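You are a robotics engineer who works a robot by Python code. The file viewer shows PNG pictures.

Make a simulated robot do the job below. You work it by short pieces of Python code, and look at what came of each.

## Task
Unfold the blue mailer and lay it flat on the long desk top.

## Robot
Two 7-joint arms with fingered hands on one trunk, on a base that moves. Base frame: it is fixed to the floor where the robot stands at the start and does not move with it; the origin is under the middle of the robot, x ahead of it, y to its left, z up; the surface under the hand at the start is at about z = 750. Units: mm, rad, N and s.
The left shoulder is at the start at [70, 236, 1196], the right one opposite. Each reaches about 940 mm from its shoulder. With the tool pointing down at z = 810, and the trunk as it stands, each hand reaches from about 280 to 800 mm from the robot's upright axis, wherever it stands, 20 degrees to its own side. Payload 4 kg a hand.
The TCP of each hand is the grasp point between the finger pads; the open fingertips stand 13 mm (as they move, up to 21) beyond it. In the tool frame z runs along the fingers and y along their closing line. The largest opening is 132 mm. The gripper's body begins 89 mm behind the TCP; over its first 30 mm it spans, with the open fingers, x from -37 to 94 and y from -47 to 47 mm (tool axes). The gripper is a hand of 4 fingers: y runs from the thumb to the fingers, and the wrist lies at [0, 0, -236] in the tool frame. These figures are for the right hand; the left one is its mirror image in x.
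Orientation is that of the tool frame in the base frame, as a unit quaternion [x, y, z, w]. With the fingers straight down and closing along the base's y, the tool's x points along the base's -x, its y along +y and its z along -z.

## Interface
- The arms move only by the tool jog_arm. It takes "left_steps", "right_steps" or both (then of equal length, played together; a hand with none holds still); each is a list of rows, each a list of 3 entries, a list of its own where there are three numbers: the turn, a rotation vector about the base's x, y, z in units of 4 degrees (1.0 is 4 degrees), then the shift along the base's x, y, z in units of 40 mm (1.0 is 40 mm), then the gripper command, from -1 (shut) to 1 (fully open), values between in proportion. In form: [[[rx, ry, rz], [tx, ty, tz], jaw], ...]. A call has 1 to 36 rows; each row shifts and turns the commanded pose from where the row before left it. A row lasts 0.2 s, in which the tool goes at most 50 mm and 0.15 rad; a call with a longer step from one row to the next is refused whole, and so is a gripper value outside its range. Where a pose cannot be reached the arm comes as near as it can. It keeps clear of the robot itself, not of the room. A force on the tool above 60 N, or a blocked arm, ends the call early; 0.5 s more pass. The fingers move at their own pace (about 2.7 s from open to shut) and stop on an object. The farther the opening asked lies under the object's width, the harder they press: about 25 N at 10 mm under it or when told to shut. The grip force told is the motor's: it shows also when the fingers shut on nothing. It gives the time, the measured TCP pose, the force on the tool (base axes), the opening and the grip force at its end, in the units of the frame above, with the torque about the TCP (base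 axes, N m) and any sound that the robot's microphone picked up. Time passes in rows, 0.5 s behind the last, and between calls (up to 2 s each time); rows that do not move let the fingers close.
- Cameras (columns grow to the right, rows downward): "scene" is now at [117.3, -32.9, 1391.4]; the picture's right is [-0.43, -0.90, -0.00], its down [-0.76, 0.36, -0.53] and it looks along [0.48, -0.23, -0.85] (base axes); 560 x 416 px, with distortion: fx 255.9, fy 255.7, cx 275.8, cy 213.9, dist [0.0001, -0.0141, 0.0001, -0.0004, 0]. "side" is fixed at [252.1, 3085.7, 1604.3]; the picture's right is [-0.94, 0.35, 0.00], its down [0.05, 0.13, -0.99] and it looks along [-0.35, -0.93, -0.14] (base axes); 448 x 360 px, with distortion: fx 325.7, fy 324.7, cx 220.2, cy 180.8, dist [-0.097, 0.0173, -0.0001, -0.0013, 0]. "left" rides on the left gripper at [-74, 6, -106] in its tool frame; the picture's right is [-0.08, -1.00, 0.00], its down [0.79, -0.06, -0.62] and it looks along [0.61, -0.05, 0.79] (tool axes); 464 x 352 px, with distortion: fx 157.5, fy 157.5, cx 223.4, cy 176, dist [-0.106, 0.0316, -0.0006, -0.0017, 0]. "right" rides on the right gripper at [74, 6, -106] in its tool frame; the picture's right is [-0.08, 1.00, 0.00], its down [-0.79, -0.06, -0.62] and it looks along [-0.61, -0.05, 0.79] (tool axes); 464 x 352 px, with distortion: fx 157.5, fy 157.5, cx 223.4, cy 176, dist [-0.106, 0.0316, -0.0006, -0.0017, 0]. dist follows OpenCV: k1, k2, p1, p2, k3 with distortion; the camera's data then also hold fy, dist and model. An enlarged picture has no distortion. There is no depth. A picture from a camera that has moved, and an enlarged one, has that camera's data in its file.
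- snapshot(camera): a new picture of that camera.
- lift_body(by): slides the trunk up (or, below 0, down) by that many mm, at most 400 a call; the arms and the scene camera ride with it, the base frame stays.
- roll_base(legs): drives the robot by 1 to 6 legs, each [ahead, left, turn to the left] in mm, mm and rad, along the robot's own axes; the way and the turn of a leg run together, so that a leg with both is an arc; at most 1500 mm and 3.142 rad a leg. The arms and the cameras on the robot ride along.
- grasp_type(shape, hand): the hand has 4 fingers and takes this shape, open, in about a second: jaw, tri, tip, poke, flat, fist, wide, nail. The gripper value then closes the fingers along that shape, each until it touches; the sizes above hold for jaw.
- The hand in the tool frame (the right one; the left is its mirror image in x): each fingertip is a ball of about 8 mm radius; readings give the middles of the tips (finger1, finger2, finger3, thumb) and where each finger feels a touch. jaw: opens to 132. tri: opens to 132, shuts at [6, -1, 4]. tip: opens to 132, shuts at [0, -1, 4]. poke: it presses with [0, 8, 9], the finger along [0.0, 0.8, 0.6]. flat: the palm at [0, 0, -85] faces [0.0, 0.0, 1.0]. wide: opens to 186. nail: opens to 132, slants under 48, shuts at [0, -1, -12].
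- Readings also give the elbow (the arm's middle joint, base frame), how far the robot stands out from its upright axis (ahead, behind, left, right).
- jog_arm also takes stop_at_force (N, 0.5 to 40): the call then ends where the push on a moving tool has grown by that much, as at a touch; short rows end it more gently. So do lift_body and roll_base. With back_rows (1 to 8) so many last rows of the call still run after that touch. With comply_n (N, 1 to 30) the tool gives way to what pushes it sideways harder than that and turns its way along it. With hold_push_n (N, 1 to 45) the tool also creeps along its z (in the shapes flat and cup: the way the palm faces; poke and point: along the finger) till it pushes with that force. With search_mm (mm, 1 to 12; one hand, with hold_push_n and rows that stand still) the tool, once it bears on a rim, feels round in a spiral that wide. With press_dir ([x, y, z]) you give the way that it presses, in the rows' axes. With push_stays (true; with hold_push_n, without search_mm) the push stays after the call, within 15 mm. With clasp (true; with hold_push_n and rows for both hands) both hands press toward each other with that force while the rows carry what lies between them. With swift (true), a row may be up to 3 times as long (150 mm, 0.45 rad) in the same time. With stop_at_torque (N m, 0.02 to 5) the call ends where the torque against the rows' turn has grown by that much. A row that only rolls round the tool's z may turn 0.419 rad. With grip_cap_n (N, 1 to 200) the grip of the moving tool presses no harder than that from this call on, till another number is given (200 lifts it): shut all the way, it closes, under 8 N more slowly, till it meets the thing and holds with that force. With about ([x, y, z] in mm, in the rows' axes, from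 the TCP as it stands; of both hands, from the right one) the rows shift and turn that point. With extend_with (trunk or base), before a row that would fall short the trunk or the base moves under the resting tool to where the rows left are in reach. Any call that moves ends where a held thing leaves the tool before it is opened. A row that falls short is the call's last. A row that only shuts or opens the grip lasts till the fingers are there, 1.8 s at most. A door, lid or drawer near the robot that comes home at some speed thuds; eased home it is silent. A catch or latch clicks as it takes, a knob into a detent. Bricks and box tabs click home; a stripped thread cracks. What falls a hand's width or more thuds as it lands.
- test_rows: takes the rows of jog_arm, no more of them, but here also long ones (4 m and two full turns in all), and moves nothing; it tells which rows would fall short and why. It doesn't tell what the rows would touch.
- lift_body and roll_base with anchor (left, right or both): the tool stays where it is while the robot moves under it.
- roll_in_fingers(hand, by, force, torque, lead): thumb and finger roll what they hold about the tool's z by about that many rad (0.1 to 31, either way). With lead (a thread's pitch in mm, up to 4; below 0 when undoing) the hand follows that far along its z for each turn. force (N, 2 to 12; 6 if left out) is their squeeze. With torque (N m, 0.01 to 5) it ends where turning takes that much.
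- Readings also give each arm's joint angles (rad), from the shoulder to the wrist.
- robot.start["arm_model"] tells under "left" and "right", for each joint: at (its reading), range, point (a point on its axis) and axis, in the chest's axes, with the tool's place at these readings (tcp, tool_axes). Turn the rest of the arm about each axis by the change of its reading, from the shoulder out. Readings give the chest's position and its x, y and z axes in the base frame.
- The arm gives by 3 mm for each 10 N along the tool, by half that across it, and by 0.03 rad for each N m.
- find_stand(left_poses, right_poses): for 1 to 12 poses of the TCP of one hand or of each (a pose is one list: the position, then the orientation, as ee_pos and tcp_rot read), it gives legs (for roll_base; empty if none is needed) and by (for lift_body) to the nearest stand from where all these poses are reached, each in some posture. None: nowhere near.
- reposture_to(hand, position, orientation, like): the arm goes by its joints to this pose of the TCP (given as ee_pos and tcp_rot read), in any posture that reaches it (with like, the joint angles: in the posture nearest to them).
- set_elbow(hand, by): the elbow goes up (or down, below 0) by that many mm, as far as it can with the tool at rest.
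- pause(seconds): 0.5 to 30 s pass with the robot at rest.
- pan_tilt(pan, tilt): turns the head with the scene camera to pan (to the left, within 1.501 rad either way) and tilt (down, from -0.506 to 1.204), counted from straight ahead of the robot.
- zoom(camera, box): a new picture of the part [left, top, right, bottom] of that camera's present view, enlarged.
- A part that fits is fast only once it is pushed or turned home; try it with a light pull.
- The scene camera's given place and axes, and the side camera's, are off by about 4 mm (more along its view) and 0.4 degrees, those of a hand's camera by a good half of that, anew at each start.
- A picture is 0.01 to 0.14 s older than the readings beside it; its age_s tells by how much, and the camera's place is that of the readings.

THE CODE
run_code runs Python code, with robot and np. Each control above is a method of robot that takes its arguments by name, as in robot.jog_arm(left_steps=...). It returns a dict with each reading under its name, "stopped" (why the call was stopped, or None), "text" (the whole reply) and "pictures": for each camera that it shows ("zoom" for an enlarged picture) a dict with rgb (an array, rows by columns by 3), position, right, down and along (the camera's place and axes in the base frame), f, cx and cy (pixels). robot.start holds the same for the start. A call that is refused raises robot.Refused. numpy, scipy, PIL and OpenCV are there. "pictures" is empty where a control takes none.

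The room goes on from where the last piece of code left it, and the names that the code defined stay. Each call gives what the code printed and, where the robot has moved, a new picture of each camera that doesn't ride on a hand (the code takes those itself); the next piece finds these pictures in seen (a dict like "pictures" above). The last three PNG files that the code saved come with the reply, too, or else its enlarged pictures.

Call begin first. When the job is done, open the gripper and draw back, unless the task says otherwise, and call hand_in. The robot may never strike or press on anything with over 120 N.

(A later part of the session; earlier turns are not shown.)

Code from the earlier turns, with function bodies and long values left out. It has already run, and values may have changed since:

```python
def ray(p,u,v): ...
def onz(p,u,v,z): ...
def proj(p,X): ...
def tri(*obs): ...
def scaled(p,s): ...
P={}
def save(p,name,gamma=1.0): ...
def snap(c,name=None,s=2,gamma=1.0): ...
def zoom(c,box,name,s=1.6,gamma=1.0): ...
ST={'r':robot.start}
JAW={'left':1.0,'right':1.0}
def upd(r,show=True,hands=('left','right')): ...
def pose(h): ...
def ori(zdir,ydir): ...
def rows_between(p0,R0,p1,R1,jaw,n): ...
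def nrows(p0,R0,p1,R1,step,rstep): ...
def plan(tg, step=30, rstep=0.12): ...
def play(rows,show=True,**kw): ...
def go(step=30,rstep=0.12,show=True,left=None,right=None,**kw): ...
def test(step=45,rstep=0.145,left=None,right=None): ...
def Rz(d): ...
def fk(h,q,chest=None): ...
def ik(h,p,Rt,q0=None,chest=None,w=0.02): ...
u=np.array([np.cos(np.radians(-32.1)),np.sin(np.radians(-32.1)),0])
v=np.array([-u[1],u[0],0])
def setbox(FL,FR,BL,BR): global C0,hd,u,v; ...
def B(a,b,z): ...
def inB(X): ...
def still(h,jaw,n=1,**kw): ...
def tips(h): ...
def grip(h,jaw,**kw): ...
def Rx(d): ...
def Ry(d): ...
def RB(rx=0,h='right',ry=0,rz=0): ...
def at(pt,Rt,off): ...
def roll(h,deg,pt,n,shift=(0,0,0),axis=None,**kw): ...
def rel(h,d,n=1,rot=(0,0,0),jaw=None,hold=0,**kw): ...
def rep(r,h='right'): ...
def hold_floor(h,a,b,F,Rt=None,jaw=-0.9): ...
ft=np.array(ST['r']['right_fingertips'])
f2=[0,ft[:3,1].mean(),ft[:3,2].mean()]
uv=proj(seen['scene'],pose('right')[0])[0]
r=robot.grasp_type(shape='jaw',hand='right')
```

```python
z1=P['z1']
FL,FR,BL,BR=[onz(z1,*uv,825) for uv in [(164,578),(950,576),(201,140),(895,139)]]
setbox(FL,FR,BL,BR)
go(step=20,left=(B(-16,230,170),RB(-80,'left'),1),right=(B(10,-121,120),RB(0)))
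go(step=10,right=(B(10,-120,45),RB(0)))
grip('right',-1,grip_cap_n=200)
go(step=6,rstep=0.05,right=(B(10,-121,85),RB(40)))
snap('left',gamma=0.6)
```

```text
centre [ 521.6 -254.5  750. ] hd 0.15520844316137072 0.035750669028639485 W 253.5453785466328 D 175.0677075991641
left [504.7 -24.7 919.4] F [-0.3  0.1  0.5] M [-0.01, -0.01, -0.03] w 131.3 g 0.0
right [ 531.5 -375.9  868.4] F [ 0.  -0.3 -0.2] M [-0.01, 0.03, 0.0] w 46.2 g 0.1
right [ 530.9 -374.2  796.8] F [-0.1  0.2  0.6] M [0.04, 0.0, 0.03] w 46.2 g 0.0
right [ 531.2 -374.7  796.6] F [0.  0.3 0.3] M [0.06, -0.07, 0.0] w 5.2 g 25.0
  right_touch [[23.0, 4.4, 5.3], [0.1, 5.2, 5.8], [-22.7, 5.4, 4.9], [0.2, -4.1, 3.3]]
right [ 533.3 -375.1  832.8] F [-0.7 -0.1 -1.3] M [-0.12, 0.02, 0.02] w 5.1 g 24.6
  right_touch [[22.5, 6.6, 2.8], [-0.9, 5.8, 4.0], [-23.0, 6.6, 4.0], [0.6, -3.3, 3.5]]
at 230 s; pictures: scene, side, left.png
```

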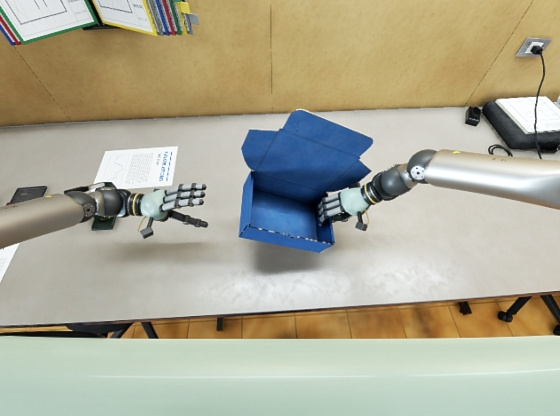

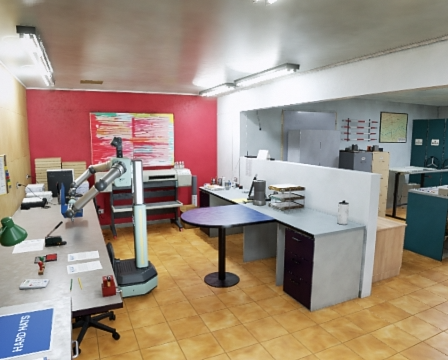

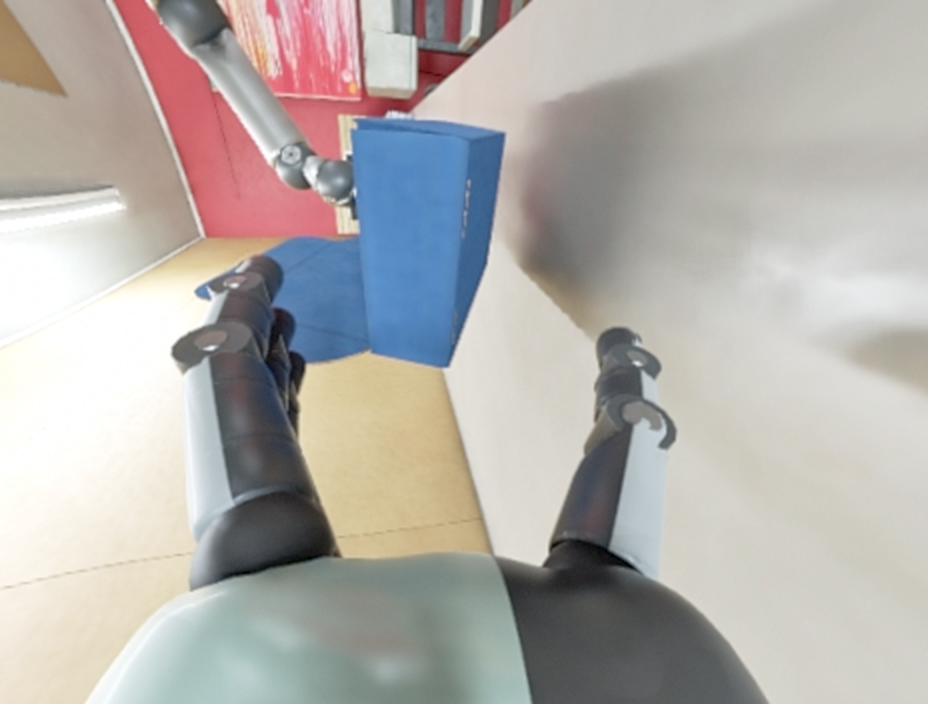

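```python
zoom('left',[205,60,265,140],'z1',gamma=0.5,s=2)
go(step=10,rstep=0.05,right=(B(10,-121,190),RB(45)),left=(B(0,150,125),RB(-85,'left')))
snap('left',gamma=0.6)
```

```text
left [ 521.9 -103.7  873.6] F [ 0.2  0.3 -0.3] M [0.01, 0.0, 0.01] w 131.3 g 0.1
right [ 533.  -377.1  939.4] F [ 0.5  0.3 -1. ] M [-0.09, -0.01, 0.01] w 5.0 g 24.5
  right_touch [[22.8, 6.1, 4.3], [0.6, 5.8, 3.8], [-22.8, 5.8, 3.7], [-0.5, -3.7, 4.4]]
at 233 s; pictures: scene, side, z1.png, left.png
```

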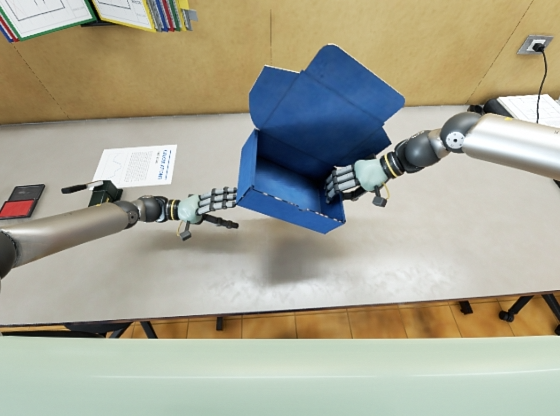

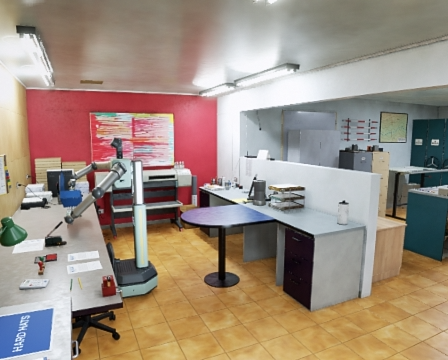

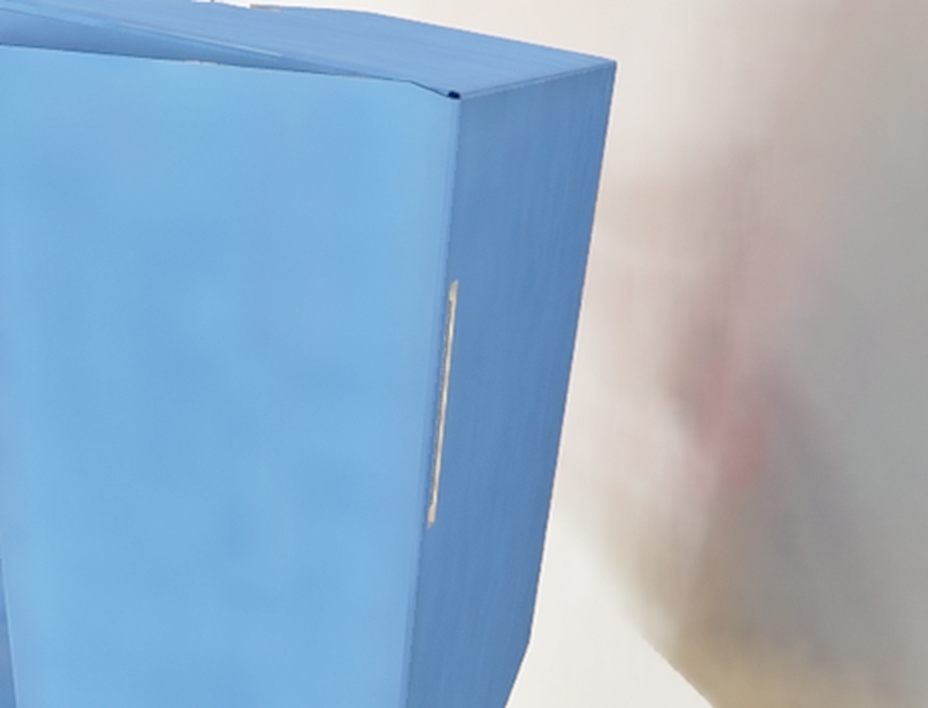

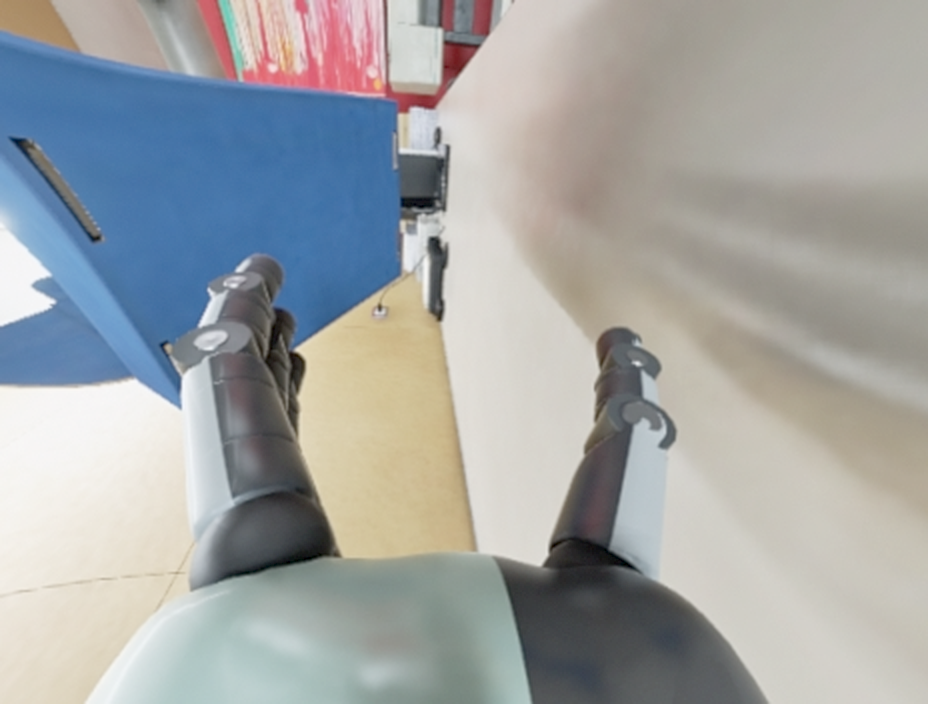

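```python
zoom('left',[0,60,65,130],'z1',gamma=0.5,s=2.4)
zoom('left',[180,50,225,135],'z2',gamma=0.5,s=2)
uv=proj(seen['scene'],tips('left')[3])[0]; print(uv)
zoom('scene',[int(uv[0]-25),int(uv[1]-20),int(uv[0]+20),int(uv[1]+15)],'z3',gamma=0.7,s=2)
```

```text
[234.3 225.6]
at 233 s; pictures: z1.png, z2.png, z3.png
```

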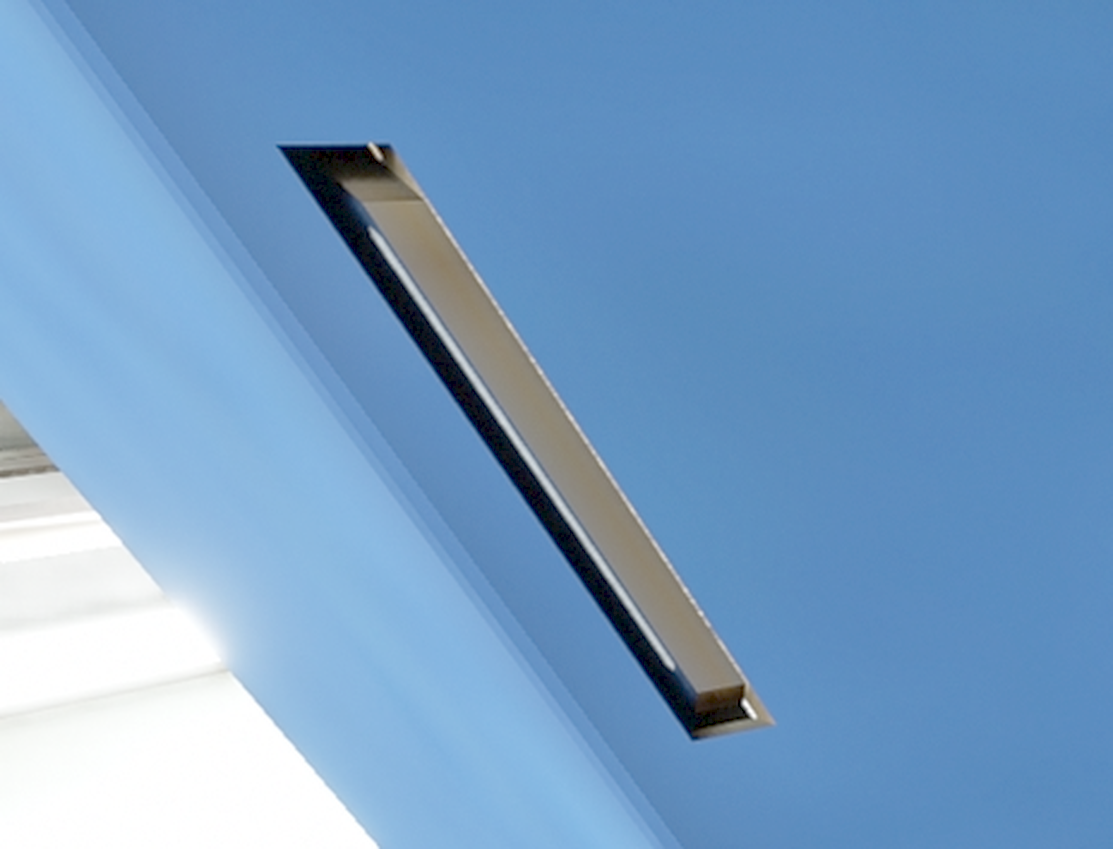

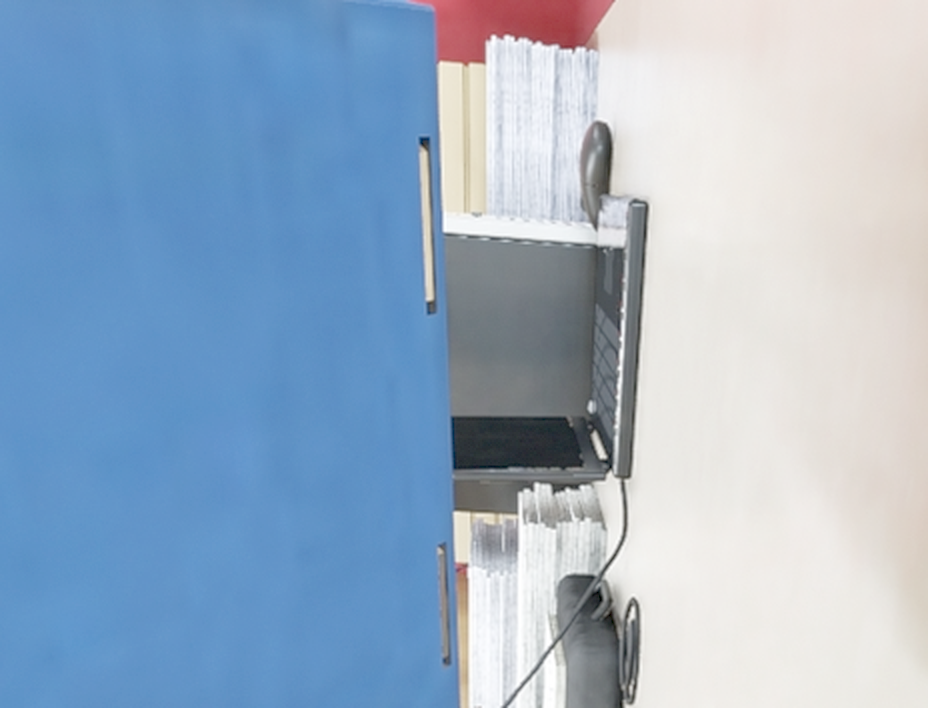

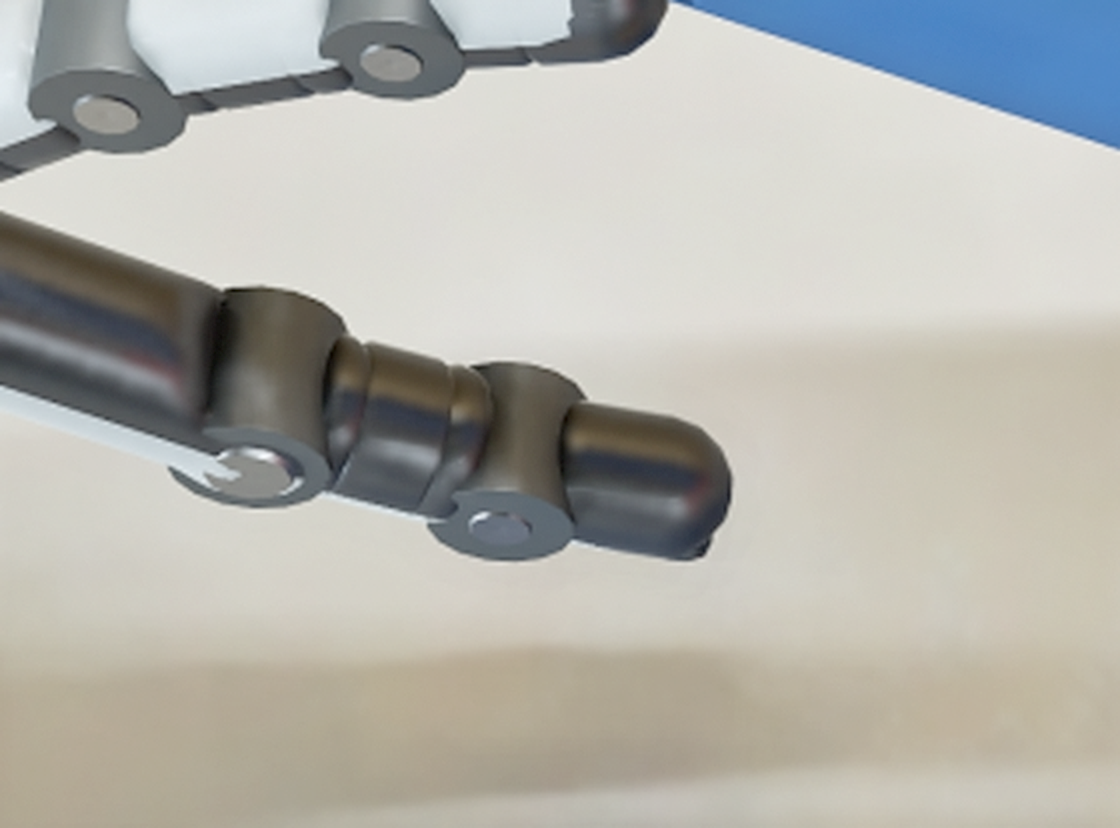

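```python
go(step=20,left=(B(-16,260,170),RB(-60,'left')))
go(step=10,rstep=0.05,right=(B(10,-121,110),RB(15)),left=(B(-30,260,170),RB(0,'left'),-0.9))
go(step=8,rstep=0.05,right=(B(10,-121,65),RB(2)))
r=go(step=2,rstep=0.05,right=(B(10,-121,44),RB(0)),stop_at_force=4)
grip('right',-0.3)
go(step=12,right=(B(10,-121,125),RB(0)))
go(step=20,right=(B(-30,-230,140),RB(0)))
zoom('scene',[225,180,345,275],'z1',gamma=0.6,s=2)
```

```text
left [504.    5.5 919.3] F [0.4 1.2 0.3] M [0.02, 0.0, -0.01] w 131.3 g 0.1
  right_touch [[23.0, 5.6, 3.9], [-0.4, 4.5, 3.1], [-22.4, 3.8, 4.0], [0.2, -4.8, 4.2]]
left [494.1   3.9 918.7] F [0.4 0.3 0.8] M [0.0, -0.03, -0.01] w 7.3 g 0.1
right [ 532.7 -375.2  860.1] F [ 0.4  0.3 -1.6] M [-0.11, 0.03, 0.05] w 4.9 g 25.2
  right_touch [[22.9, 4.8, 3.8], [-0.8, 5.3, 3.5], [-22.4, 4.7, 3.8], [-0.5, -5.5, 4.1]]
right [ 531.1 -373.7  814.8] F [ 0.7 -0.5 -0.8] M [-0.09, 0.02, 0.02] w 4.9 g 24.9
  right_touch [[23.9, 4.9, 3.4], [-0.6, 4.6, 3.7], [-23.0, 5.0, 4.4], [0.3, -5.0, 4.3]]
STOPPED: stopped in row 11 (right hand): the force on the tool changed by as much as was asked; the commanded pose now lies on the row's line, as far along as the tool got
right [ 531.5 -374.9  795.9] F [-0.1  0.2  0.2] M [-0.03, 0.05, 0.01] w 3.8 g 25.3
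  right_touch [[23.0, 5.6, 3.6], [-0.1, 3.6, 3.8], [-22.5, 3.3, 4.3], [-0.2, -4.8, 4.9]]
right [ 531.5 -375.1  796. ] F [-0.2  0.8  0.2] M [0.0, 0.02, 0.02] w 45.8 g 0.2
right [ 532.2 -375.2  875.1] F [-0.9  0.3  0.5] M [0.0, -0.01, 0.0] w 45.8 g 0.1
right [ 493.5 -486.3  891. ] F [ 0.5 -0.3 -0.3] M [0.0, 0.0, -0.01] w 45.8 g 0.0
at 250 s; pictures: scene, side, z1.png
```

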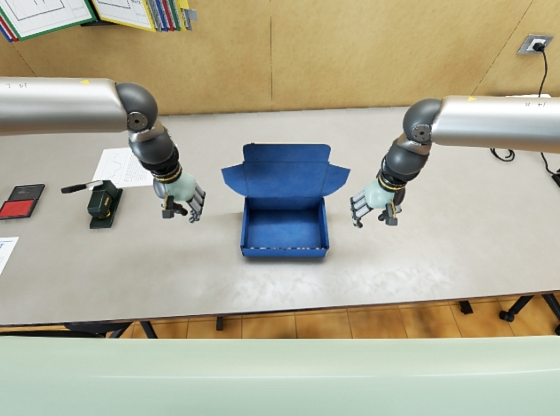

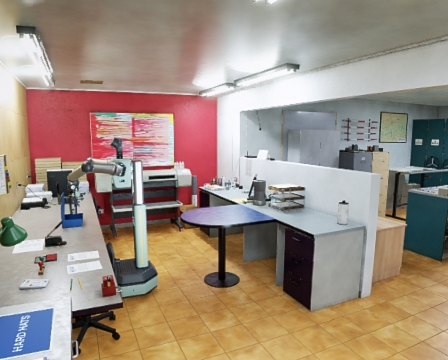

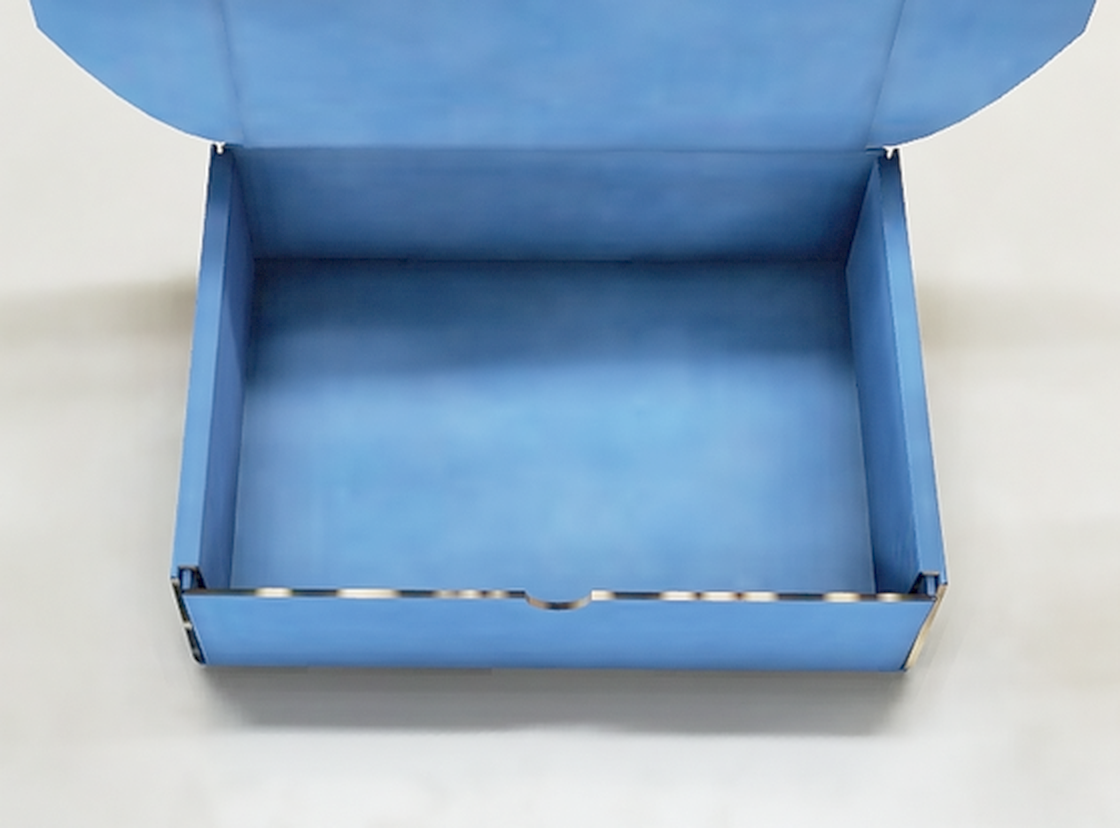

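```python
z1=P['z1']
FL,FR,BL,BR=[onz(z1,*uv,825) for uv in [(171,579),(947,583),(211,144),(899,146)]]
setbox(FL,FR,BL,BR)
go(step=20,left=(B(-5,150,140),RB(0,'left')),right=(B(-140,-160,120),RB(0),-0.9),show=False)
go(step=20,left=(B(-5,30,130),RB(0,'left')),right=(B(-140,-80,110),RB(0)),show=False)
hold_floor('left',-5,30,35)
go(step=10,right=(B(-134,-80,66),RB(0)))
for k in range(9):
    r=rel('right',u*2,2,hold=8,show=False); rep(r); print('   ',r.get('right_touch'),inB(tips('right')[2]))
    if r['right_mean force'][0]<-5: break
zoom('scene',[230,215,340,270],'z2',gamma=0.6,s=2)
```

```text
centre [ 524.1 -256.7  750. ] hd -0.2544733546428404 -0.6017341757813232 W 253.36436656697413 D 176.04056461863613
[-4.9 26.7 14. ] F [-2.46, 0.7, 25.72] M [0.01, 0.2, 0.03] w 8.6  
right [ 390.6 -334.2  815.8] F [ 0.9 -0.4  0.6] M [-0.02, 0.03, 0.03] w 6.6 g 0.2
  left_touch [[-24.4, 3.9, 10.8], [-0.6, 4.2, 9.2], [21.6, 3.6, 11.7], [-1.6, -5.5, 9.9]]
[-131.9  -78.7   65. ] F [0.11, 0.0, -0.31] M [-0.02, -0.01, 0.0] w 6.6  
    None [-108.8  -68.2   59.8]
[-129.5  -76.3   66.7] F [0.02, 0.1, -0.16] M [0.02, -0.02, -0.01] w 6.6  
    None [-106.4  -65.8   61.5]
[-127.2  -78.4   68.2] F [0.11, 0.12, 0.11] M [0.01, 0.01, 0.01] w 6.6  
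    None [-104.1  -67.9   63. ]
[-126.7  -78.1   65.5] F [-1.16, 0.05, 0.13] M [0.0, -0.03, 0.0] w 6.7  
    [None, None, [-30.9, 27.4, -8.0], None] [-103.6  -67.6   60.3]
[-123.8  -77.9   64.9] F [-3.29, -0.55, 0.18] M [0.02, -0.02, 0.04] w 6.6  
    [None, None, [-30.2, 28.7, -7.9], None] [-100.8  -67.3   59.7]
[-123.7  -78.    67.2] F [-4.37, -0.43, 0.31] M [0.0, -0.06, 0.08] w 6.8  
    [None, None, [-30.6, 28.3, -8.0], None] [-100.7  -67.4   62. ]
[-121.4  -78.4   65.8] F [-4.84, -0.14, 0.82] M [0.01, -0.05, 0.15] w 6.7  
    [None, None, [-29.8, 28.1, -7.6], None] [-98.4 -67.7  60.6]
[-119.6  -77.5   65.5] F [-5.15, -0.07, 0.94] M [0.02, -0.03, 0.13] w 6.6  
    [None, None, [-29.7, 27.6, -8.4], None] [-97.3 -66.5  60.2]
at 280 s; pictures: scene, side, z2.png
```

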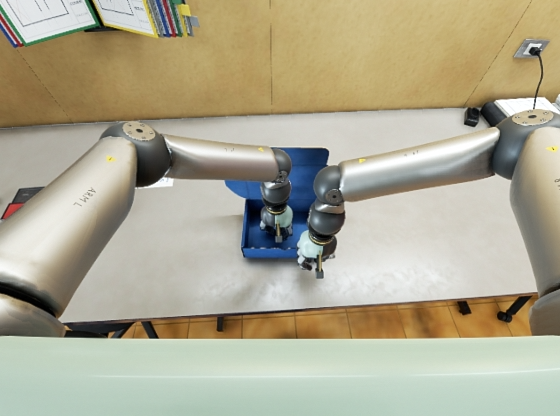

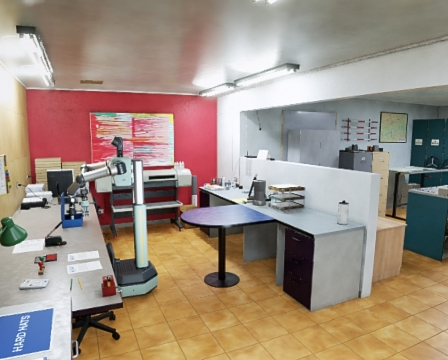

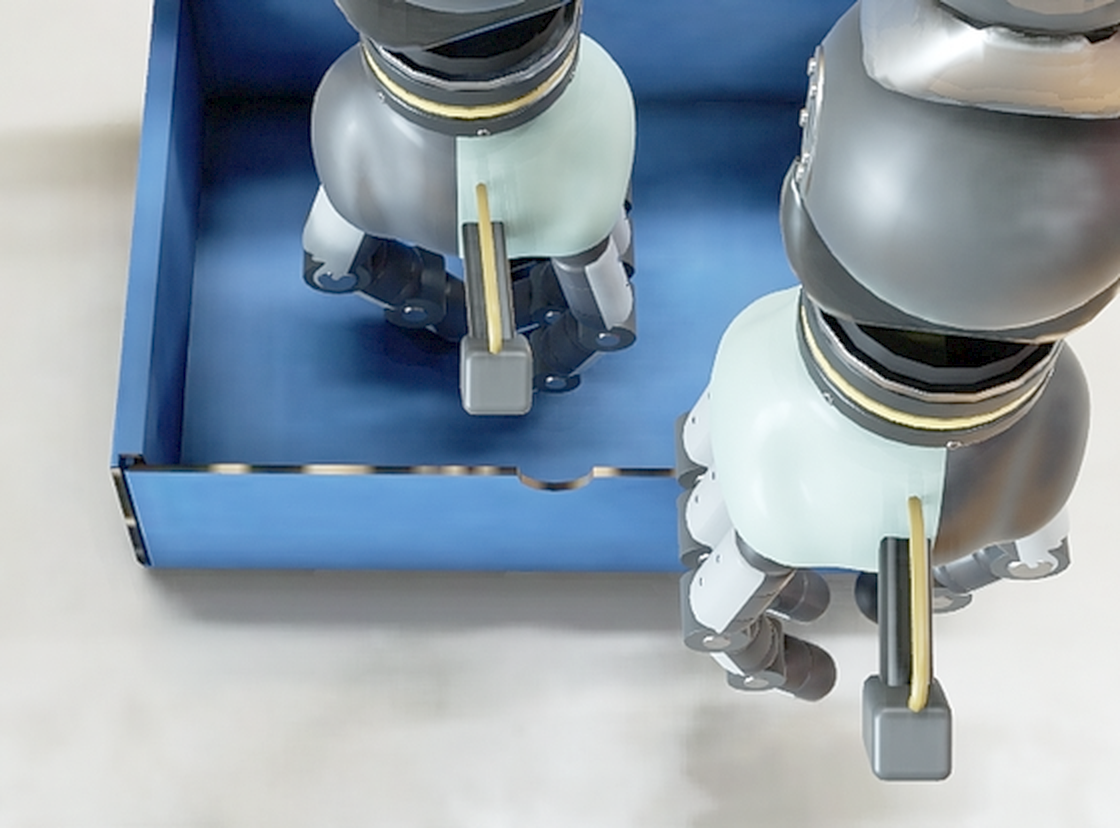

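```python
for k in range(2):
    r=rel('right',u*1.5,2,hold=8,show=False); rep(r); print('   ',r.get('right_touch'),inB(tips('right')[2]))
    if r['right_mean force'][0]<-6.5: break
zoom('scene',[225,225,265,265],'z1',gamma=0.5,s=1.5)
for k in range(5):
    r=rel('right',-u*2,2,hold=8,show=False); rep(r); print('   ',r.get('right_touch'),inB(tips('right')[2]))
zoom('scene',[225,225,265,265],'z2',gamma=0.5,s=1.5)
```

```text
[-117.4  -77.9   65.1] F [-5.35, -0.52, 0.81] M [0.02, -0.02, 0.12] w 6.5  
    [None, None, [-30.4, 27.8, -8.4], None] [-94.3 -67.4  59.6]
[-116.   -77.8   66.1] F [-6.38, -0.83, 0.81] M [0.04, -0.03, 0.14] w 6.9  
    [None, None, [-30.0, 27.8, -7.6], None] [-92.9 -67.3  60.6]
[-117.3  -77.6   66.4] F [-3.66, -0.43, 0.56] M [0.03, 0.01, 0.06] w 7.0  
    [None, None, [-29.6, 27.8, -7.6], None] [-94.1 -67.3  61. ]
[-118.3  -76.5   66.3] F [-1.33, -0.68, 0.38] M [0.0, 0.01, 0.02] w 7.0  
    [None, None, [-31.4, 28.6, -8.6], None] [-95.1 -64.   60.9]
[-118.1  -78.    66.9] F [0.21, 0.0, -0.07] M [0.02, 0.0, -0.01] w 6.7  
    None [-94.9 -65.1  60.6]
[-122.2  -77.9   66.2] F [-0.22, 0.13, 0.14] M [-0.01, -0.02, 0.01] w 6.7  
    None [-99.  -65.1  59.9]
[-123.7  -77.7   65.2] F [0.03, -0.05, -0.16] M [0.02, -0.02, 0.01] w 6.7  
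    None [-100.5  -64.9   58.9]
at 295 s; pictures: scene, side, z1.png, z2.png
```

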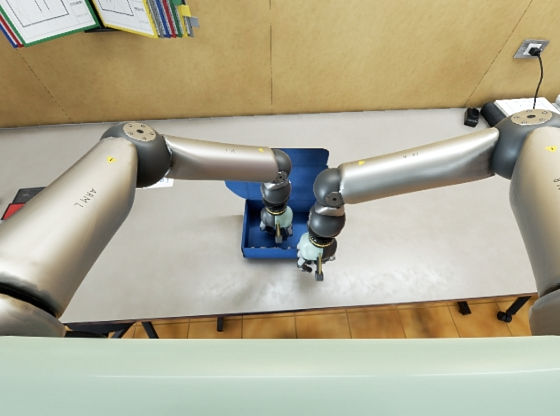

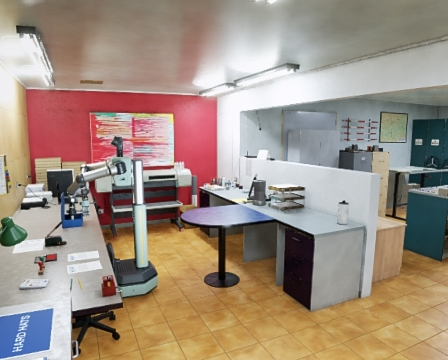

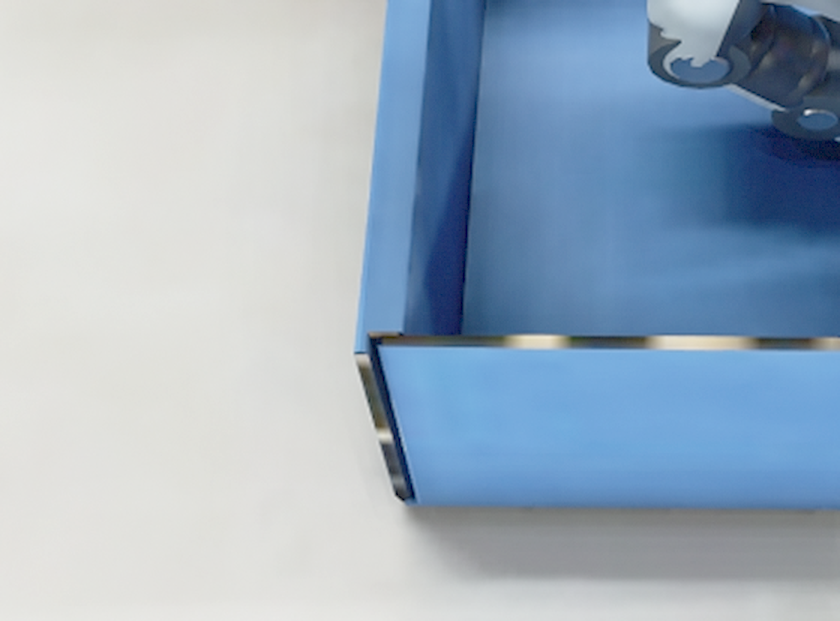

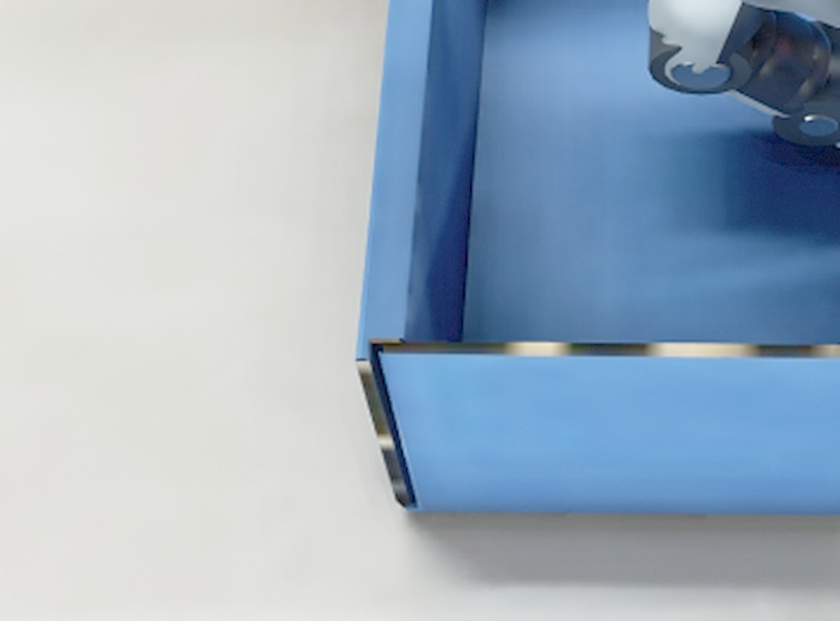

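```python
go(step=15,right=(B(-135,-100,130),RB(0)),show=False)
go(step=15,right=(B(-5,-135,125),RB(0),-0.3),show=False)
grip('right',-0.3)
go(step=10,right=(at(B(-2,-102,73),RB(0),f2),RB(0)),show=False)
print(np.array([inB(t) for t in tips('right')]))
r=go(step=2,right=(at(B(-2,-115,73),RB(0),f2),RB(0)),stop_at_force=2,show=False)
print(np.array([inB(t) for t in tips('right')]))
zoom('scene',[305,225,345,265],'z1',gamma=0.6,s=1.5)
def touchB(h):
    p,Rt=pose(h); t=ST['r'].get(h+'_touch') or []
    return [None if x is None else inB(Rt.apply(x)+p).round(1).tolist() for x in t]
for k in range(10):
    r=rel('right',-v*2,2,hold=3,show=False); rep(r); print('   L',r.get('left_mean force'),inB(tips('right')[1]),touchB('right')[1:2])
    if r['right_mean force'][1]>19: break
zoom('scene',[305,225,345,265],'z2',gamma=0.6,s=1.5)
zoom('left',[0,70,130,290],'z3',gamma=0.45,s=2.2)
```

```text
right [ 516.9 -390.7  874.8] F [0.4 0.1 0.5] M [-0.03, 0.02, -0.01] w 45.0 g 0.1
  left_touch [[-25.5, 4.2, 11.2], [-0.6, 4.6, 8.6], [20.8, 4.0, 11.4], [-1.9, -5.3, 10.0]]
[[ -26.1 -102.3   72.9]
 [  -2.6 -101.6   71.9]
 [  19.4 -102.5   71.3]
 [  -2.7 -165.4   73.2]]
[[ -23.  -107.6   71.9]
 [   0.1 -107.3   71.6]
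 [  23.1 -107.6   71.6]
 [   0.2 -171.7   72.9]]
[  -0.9 -140.7   78.4] F [-0.17, 3.07, -0.81] M [0.0, 0.05, 0.0] w 46.5  
   L [-3.32, -0.18, 35.1] [   0.2 -108.1   73.7] [[-0.8, -116.3, 72.7]]
[  -0.8 -141.    78.5] F [0.01, 6.45, -0.83] M [0.0, -0.05, -0.01] w 46.4  
   L [-3.15, -0.47, 34.76] [   0.3 -108.4   73.9] [[-0.9, -116.0, 73.6]]
[  -0.7 -140.9   78.4] F [-0.73, 8.75, -1.86] M [0.05, 0.04, 0.01] w 46.4  
   L [-2.82, -0.62, 34.77] [   0.3 -108.3   73.7] [[-1.4, -116.9, 73.2]]
[  -1.  -140.3   78.3] F [0.01, 11.14, -1.17] M [0.04, 0.01, 0.0] w 45.2  
   L [-3.0, -0.99, 34.54] [  -0.6 -110.    72.7] [[-0.9, -115.0, 72.3]]
[  -1.  -140.8   77.8] F [-0.16, 13.98, -1.02] M [0.01, 0.01, -0.06] w 46.1  
   L [-3.47, -1.6, 34.2] [  -0.8 -108.7   73. ] [[-1.4, -115.1, 72.9]]
[   0.3 -142.9   78.5] F [0.15, 14.8, -2.15] M [-0.01, -0.02, -0.03] w 46.9  
   L [-1.4, -4.45, 33.31] [   0.5 -110.8   73.7] [[-0.5, -117.6, 73.0]]
[   0.4 -142.9   78.9] F [0.04, 16.72, -2.13] M [0.04, 0.02, -0.06] w 45.2  
   L [-1.22, -5.05, 33.32] [   0.6 -110.8   74.2] [[0.1, -116.8, 74.0]]
[  -1.  -145.1   77.9] F [0.0, 17.63, -3.14] M [0.01, -0.04, -0.09] w 46.2  
   L [-0.37, -7.18, 33.06] [  -0.4 -114.1   73.1] [[-0.6, -119.8, 73.4]]
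[   0.4 -145.4   79.3] F [-0.14, 19.59, -2.43] M [0.03, -0.03, -0.08] w 45.2  
   L [-0.38, -7.57, 34.37] [   0.2 -113.8   74.7] [[0.7, -119.7, 73.8]]
at 314 s; pictures: scene, side, z1.png, z2.png, z3.png
```

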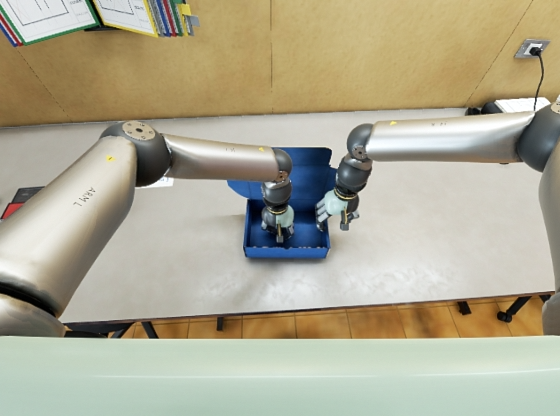

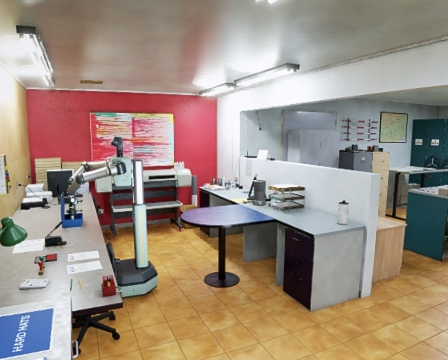

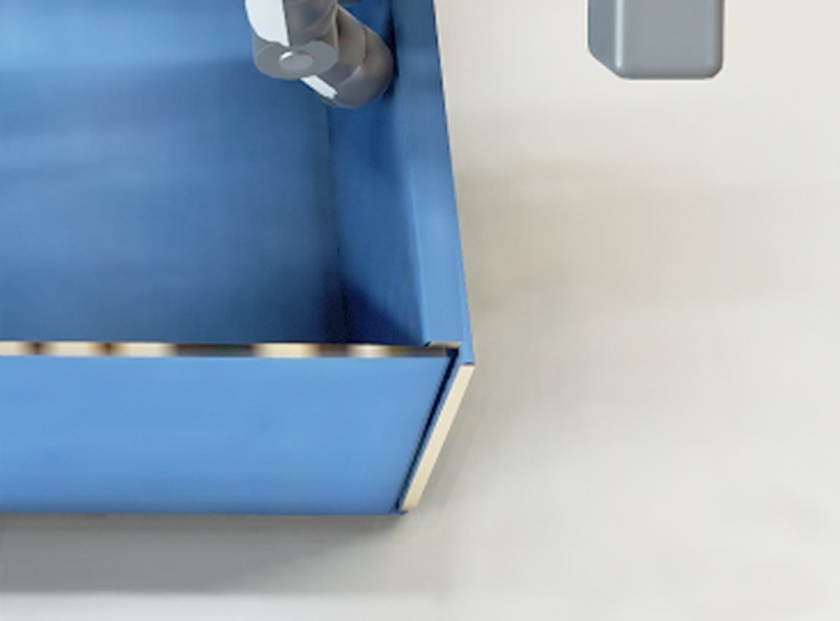

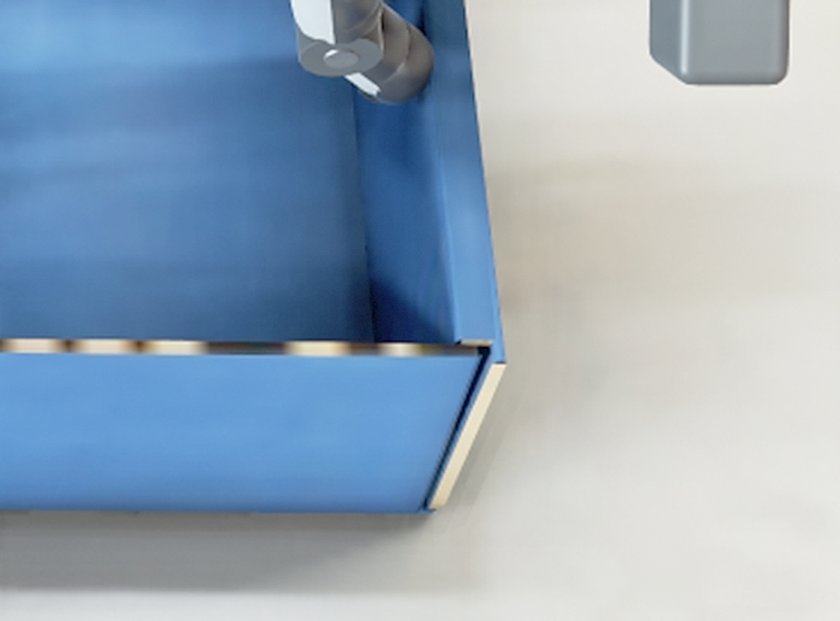

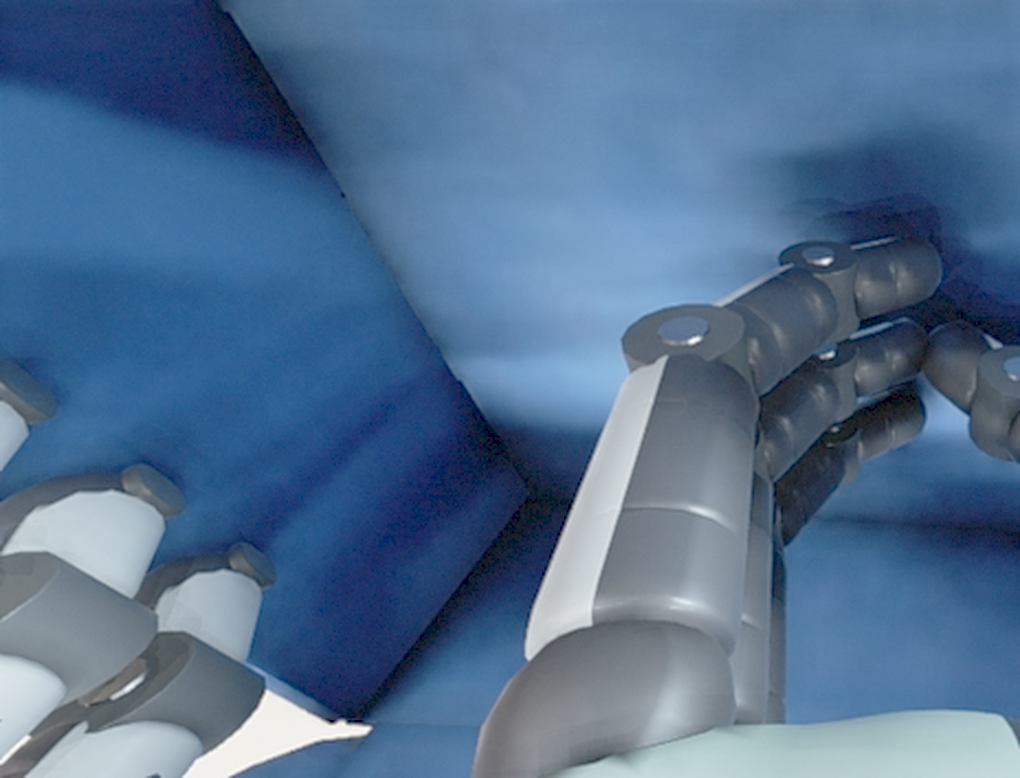

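```python
for k in range(5):
    r=rel('right',[0,-0.3,1.0],2,hold=3,show=False); rep(r); print('   L',r.get('left_mean force'),inB(tips('right')[1]),touchB('right')[1:2])
    if inB(tips('right')[1])[2]>77.5: break
zoom('scene',[305,225,345,265],'z2',gamma=0.6,s=1.5)
zoom('right',[200,25,290,115],'z3',gamma=0.45,s=2.2)
```

```text
[   0.3 -147.4   77.6] F [0.23, 20.96, -4.26] M [0.0, -0.02, -0.07] w 45.9  
   L [-0.75, -8.31, 34.99] [   0.2 -116.2   73.2] [[-0.6, -122.5, 73.2]]
[   0.3 -147.6   77.9] F [0.4, 20.12, -5.46] M [-0.01, -0.01, -0.06] w 45.7  
   L [-0.24, -9.26, 34.92] [   0.1 -116.4   73.5] [[-0.0, -123.2, 73.4]]
[  -0.1 -147.9   79.7] F [1.6, 19.96, -5.28] M [-0.04, 0.03, -0.11] w 45.8  
   L [-0.53, -9.39, 34.84] [  -0.2 -116.7   75.3] [[0.3, -121.9, 73.8]]
[   0.1 -151.2   85.1] F [-0.15, 15.83, 2.23] M [0.33, -0.11, -0.1] w 44.1  
   L [-0.03, -8.87, 34.09] [   1.  -121.7   81. ] [[-2.8, -123.2, 72.4]]
at 320 s; pictures: scene, side, z2.png, z3.png
```

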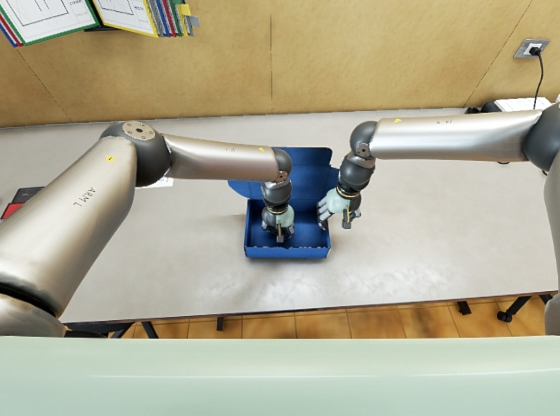

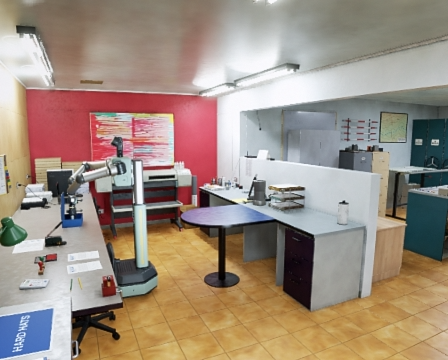

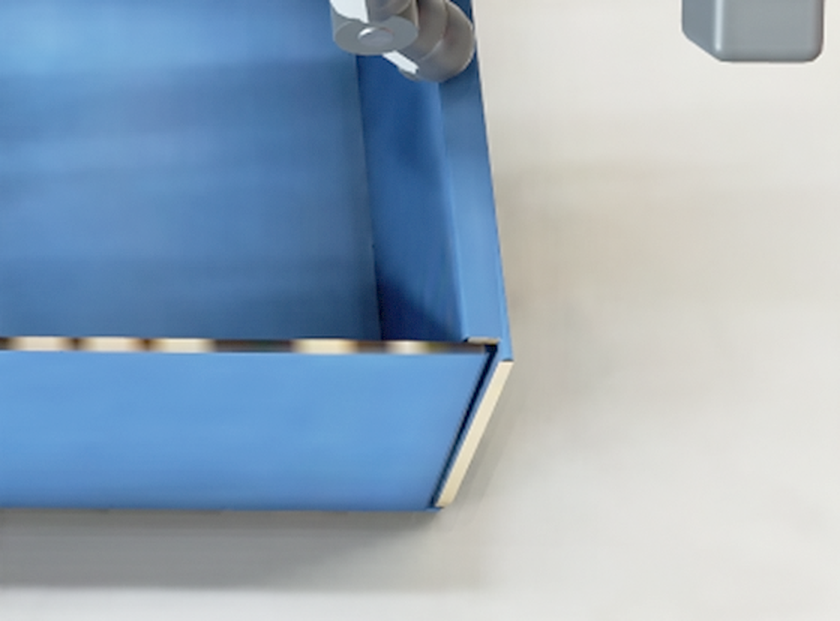

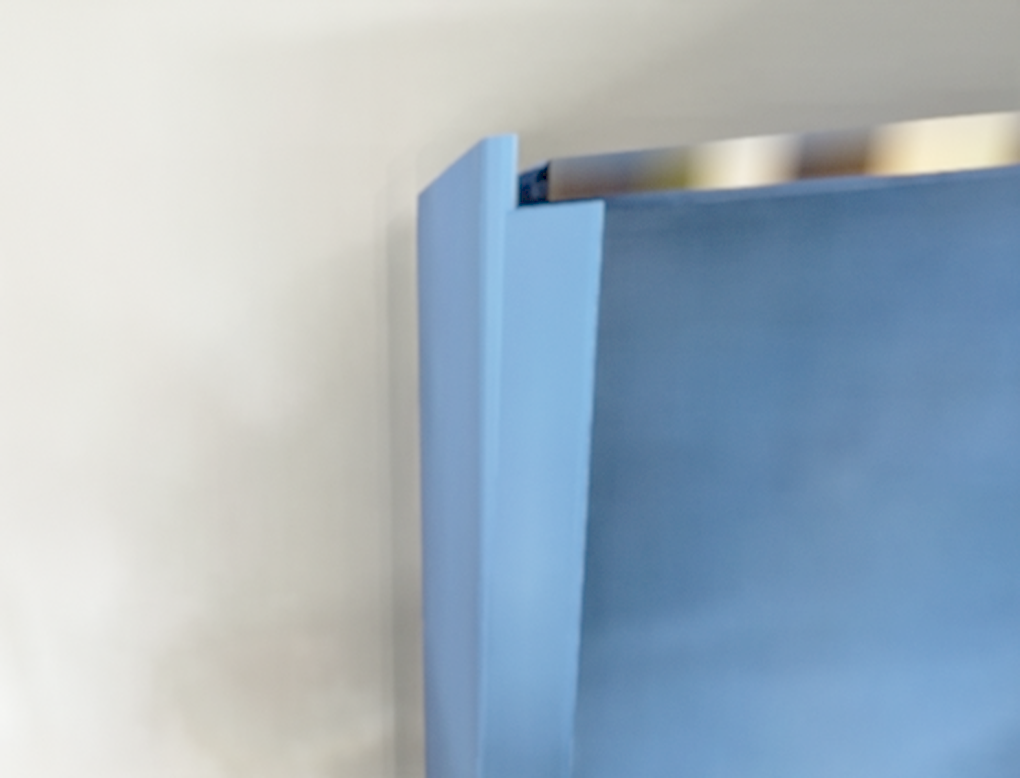

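```python
rel('right',[0,14,6],4,show=False)
go(step=15,right=(B(-5,-150,140),RB(10)))
zoom('scene',[225,180,345,275],'z1',gamma=0.6,s=2)
```

```text
right [ 518.7 -405.   891.6] F [ 0.1  0.1 -0.3] M [0.02, 0.04, 0.0] w 45.8 g 0.0
  left_touch [[-25.1, 6.1, 11.8], [-1.9, 6.3, 11.2], [20.3, 5.8, 12.4], [-2.9, -6.1, 10.2]]
at 323 s; pictures: scene, side, z1.png
```

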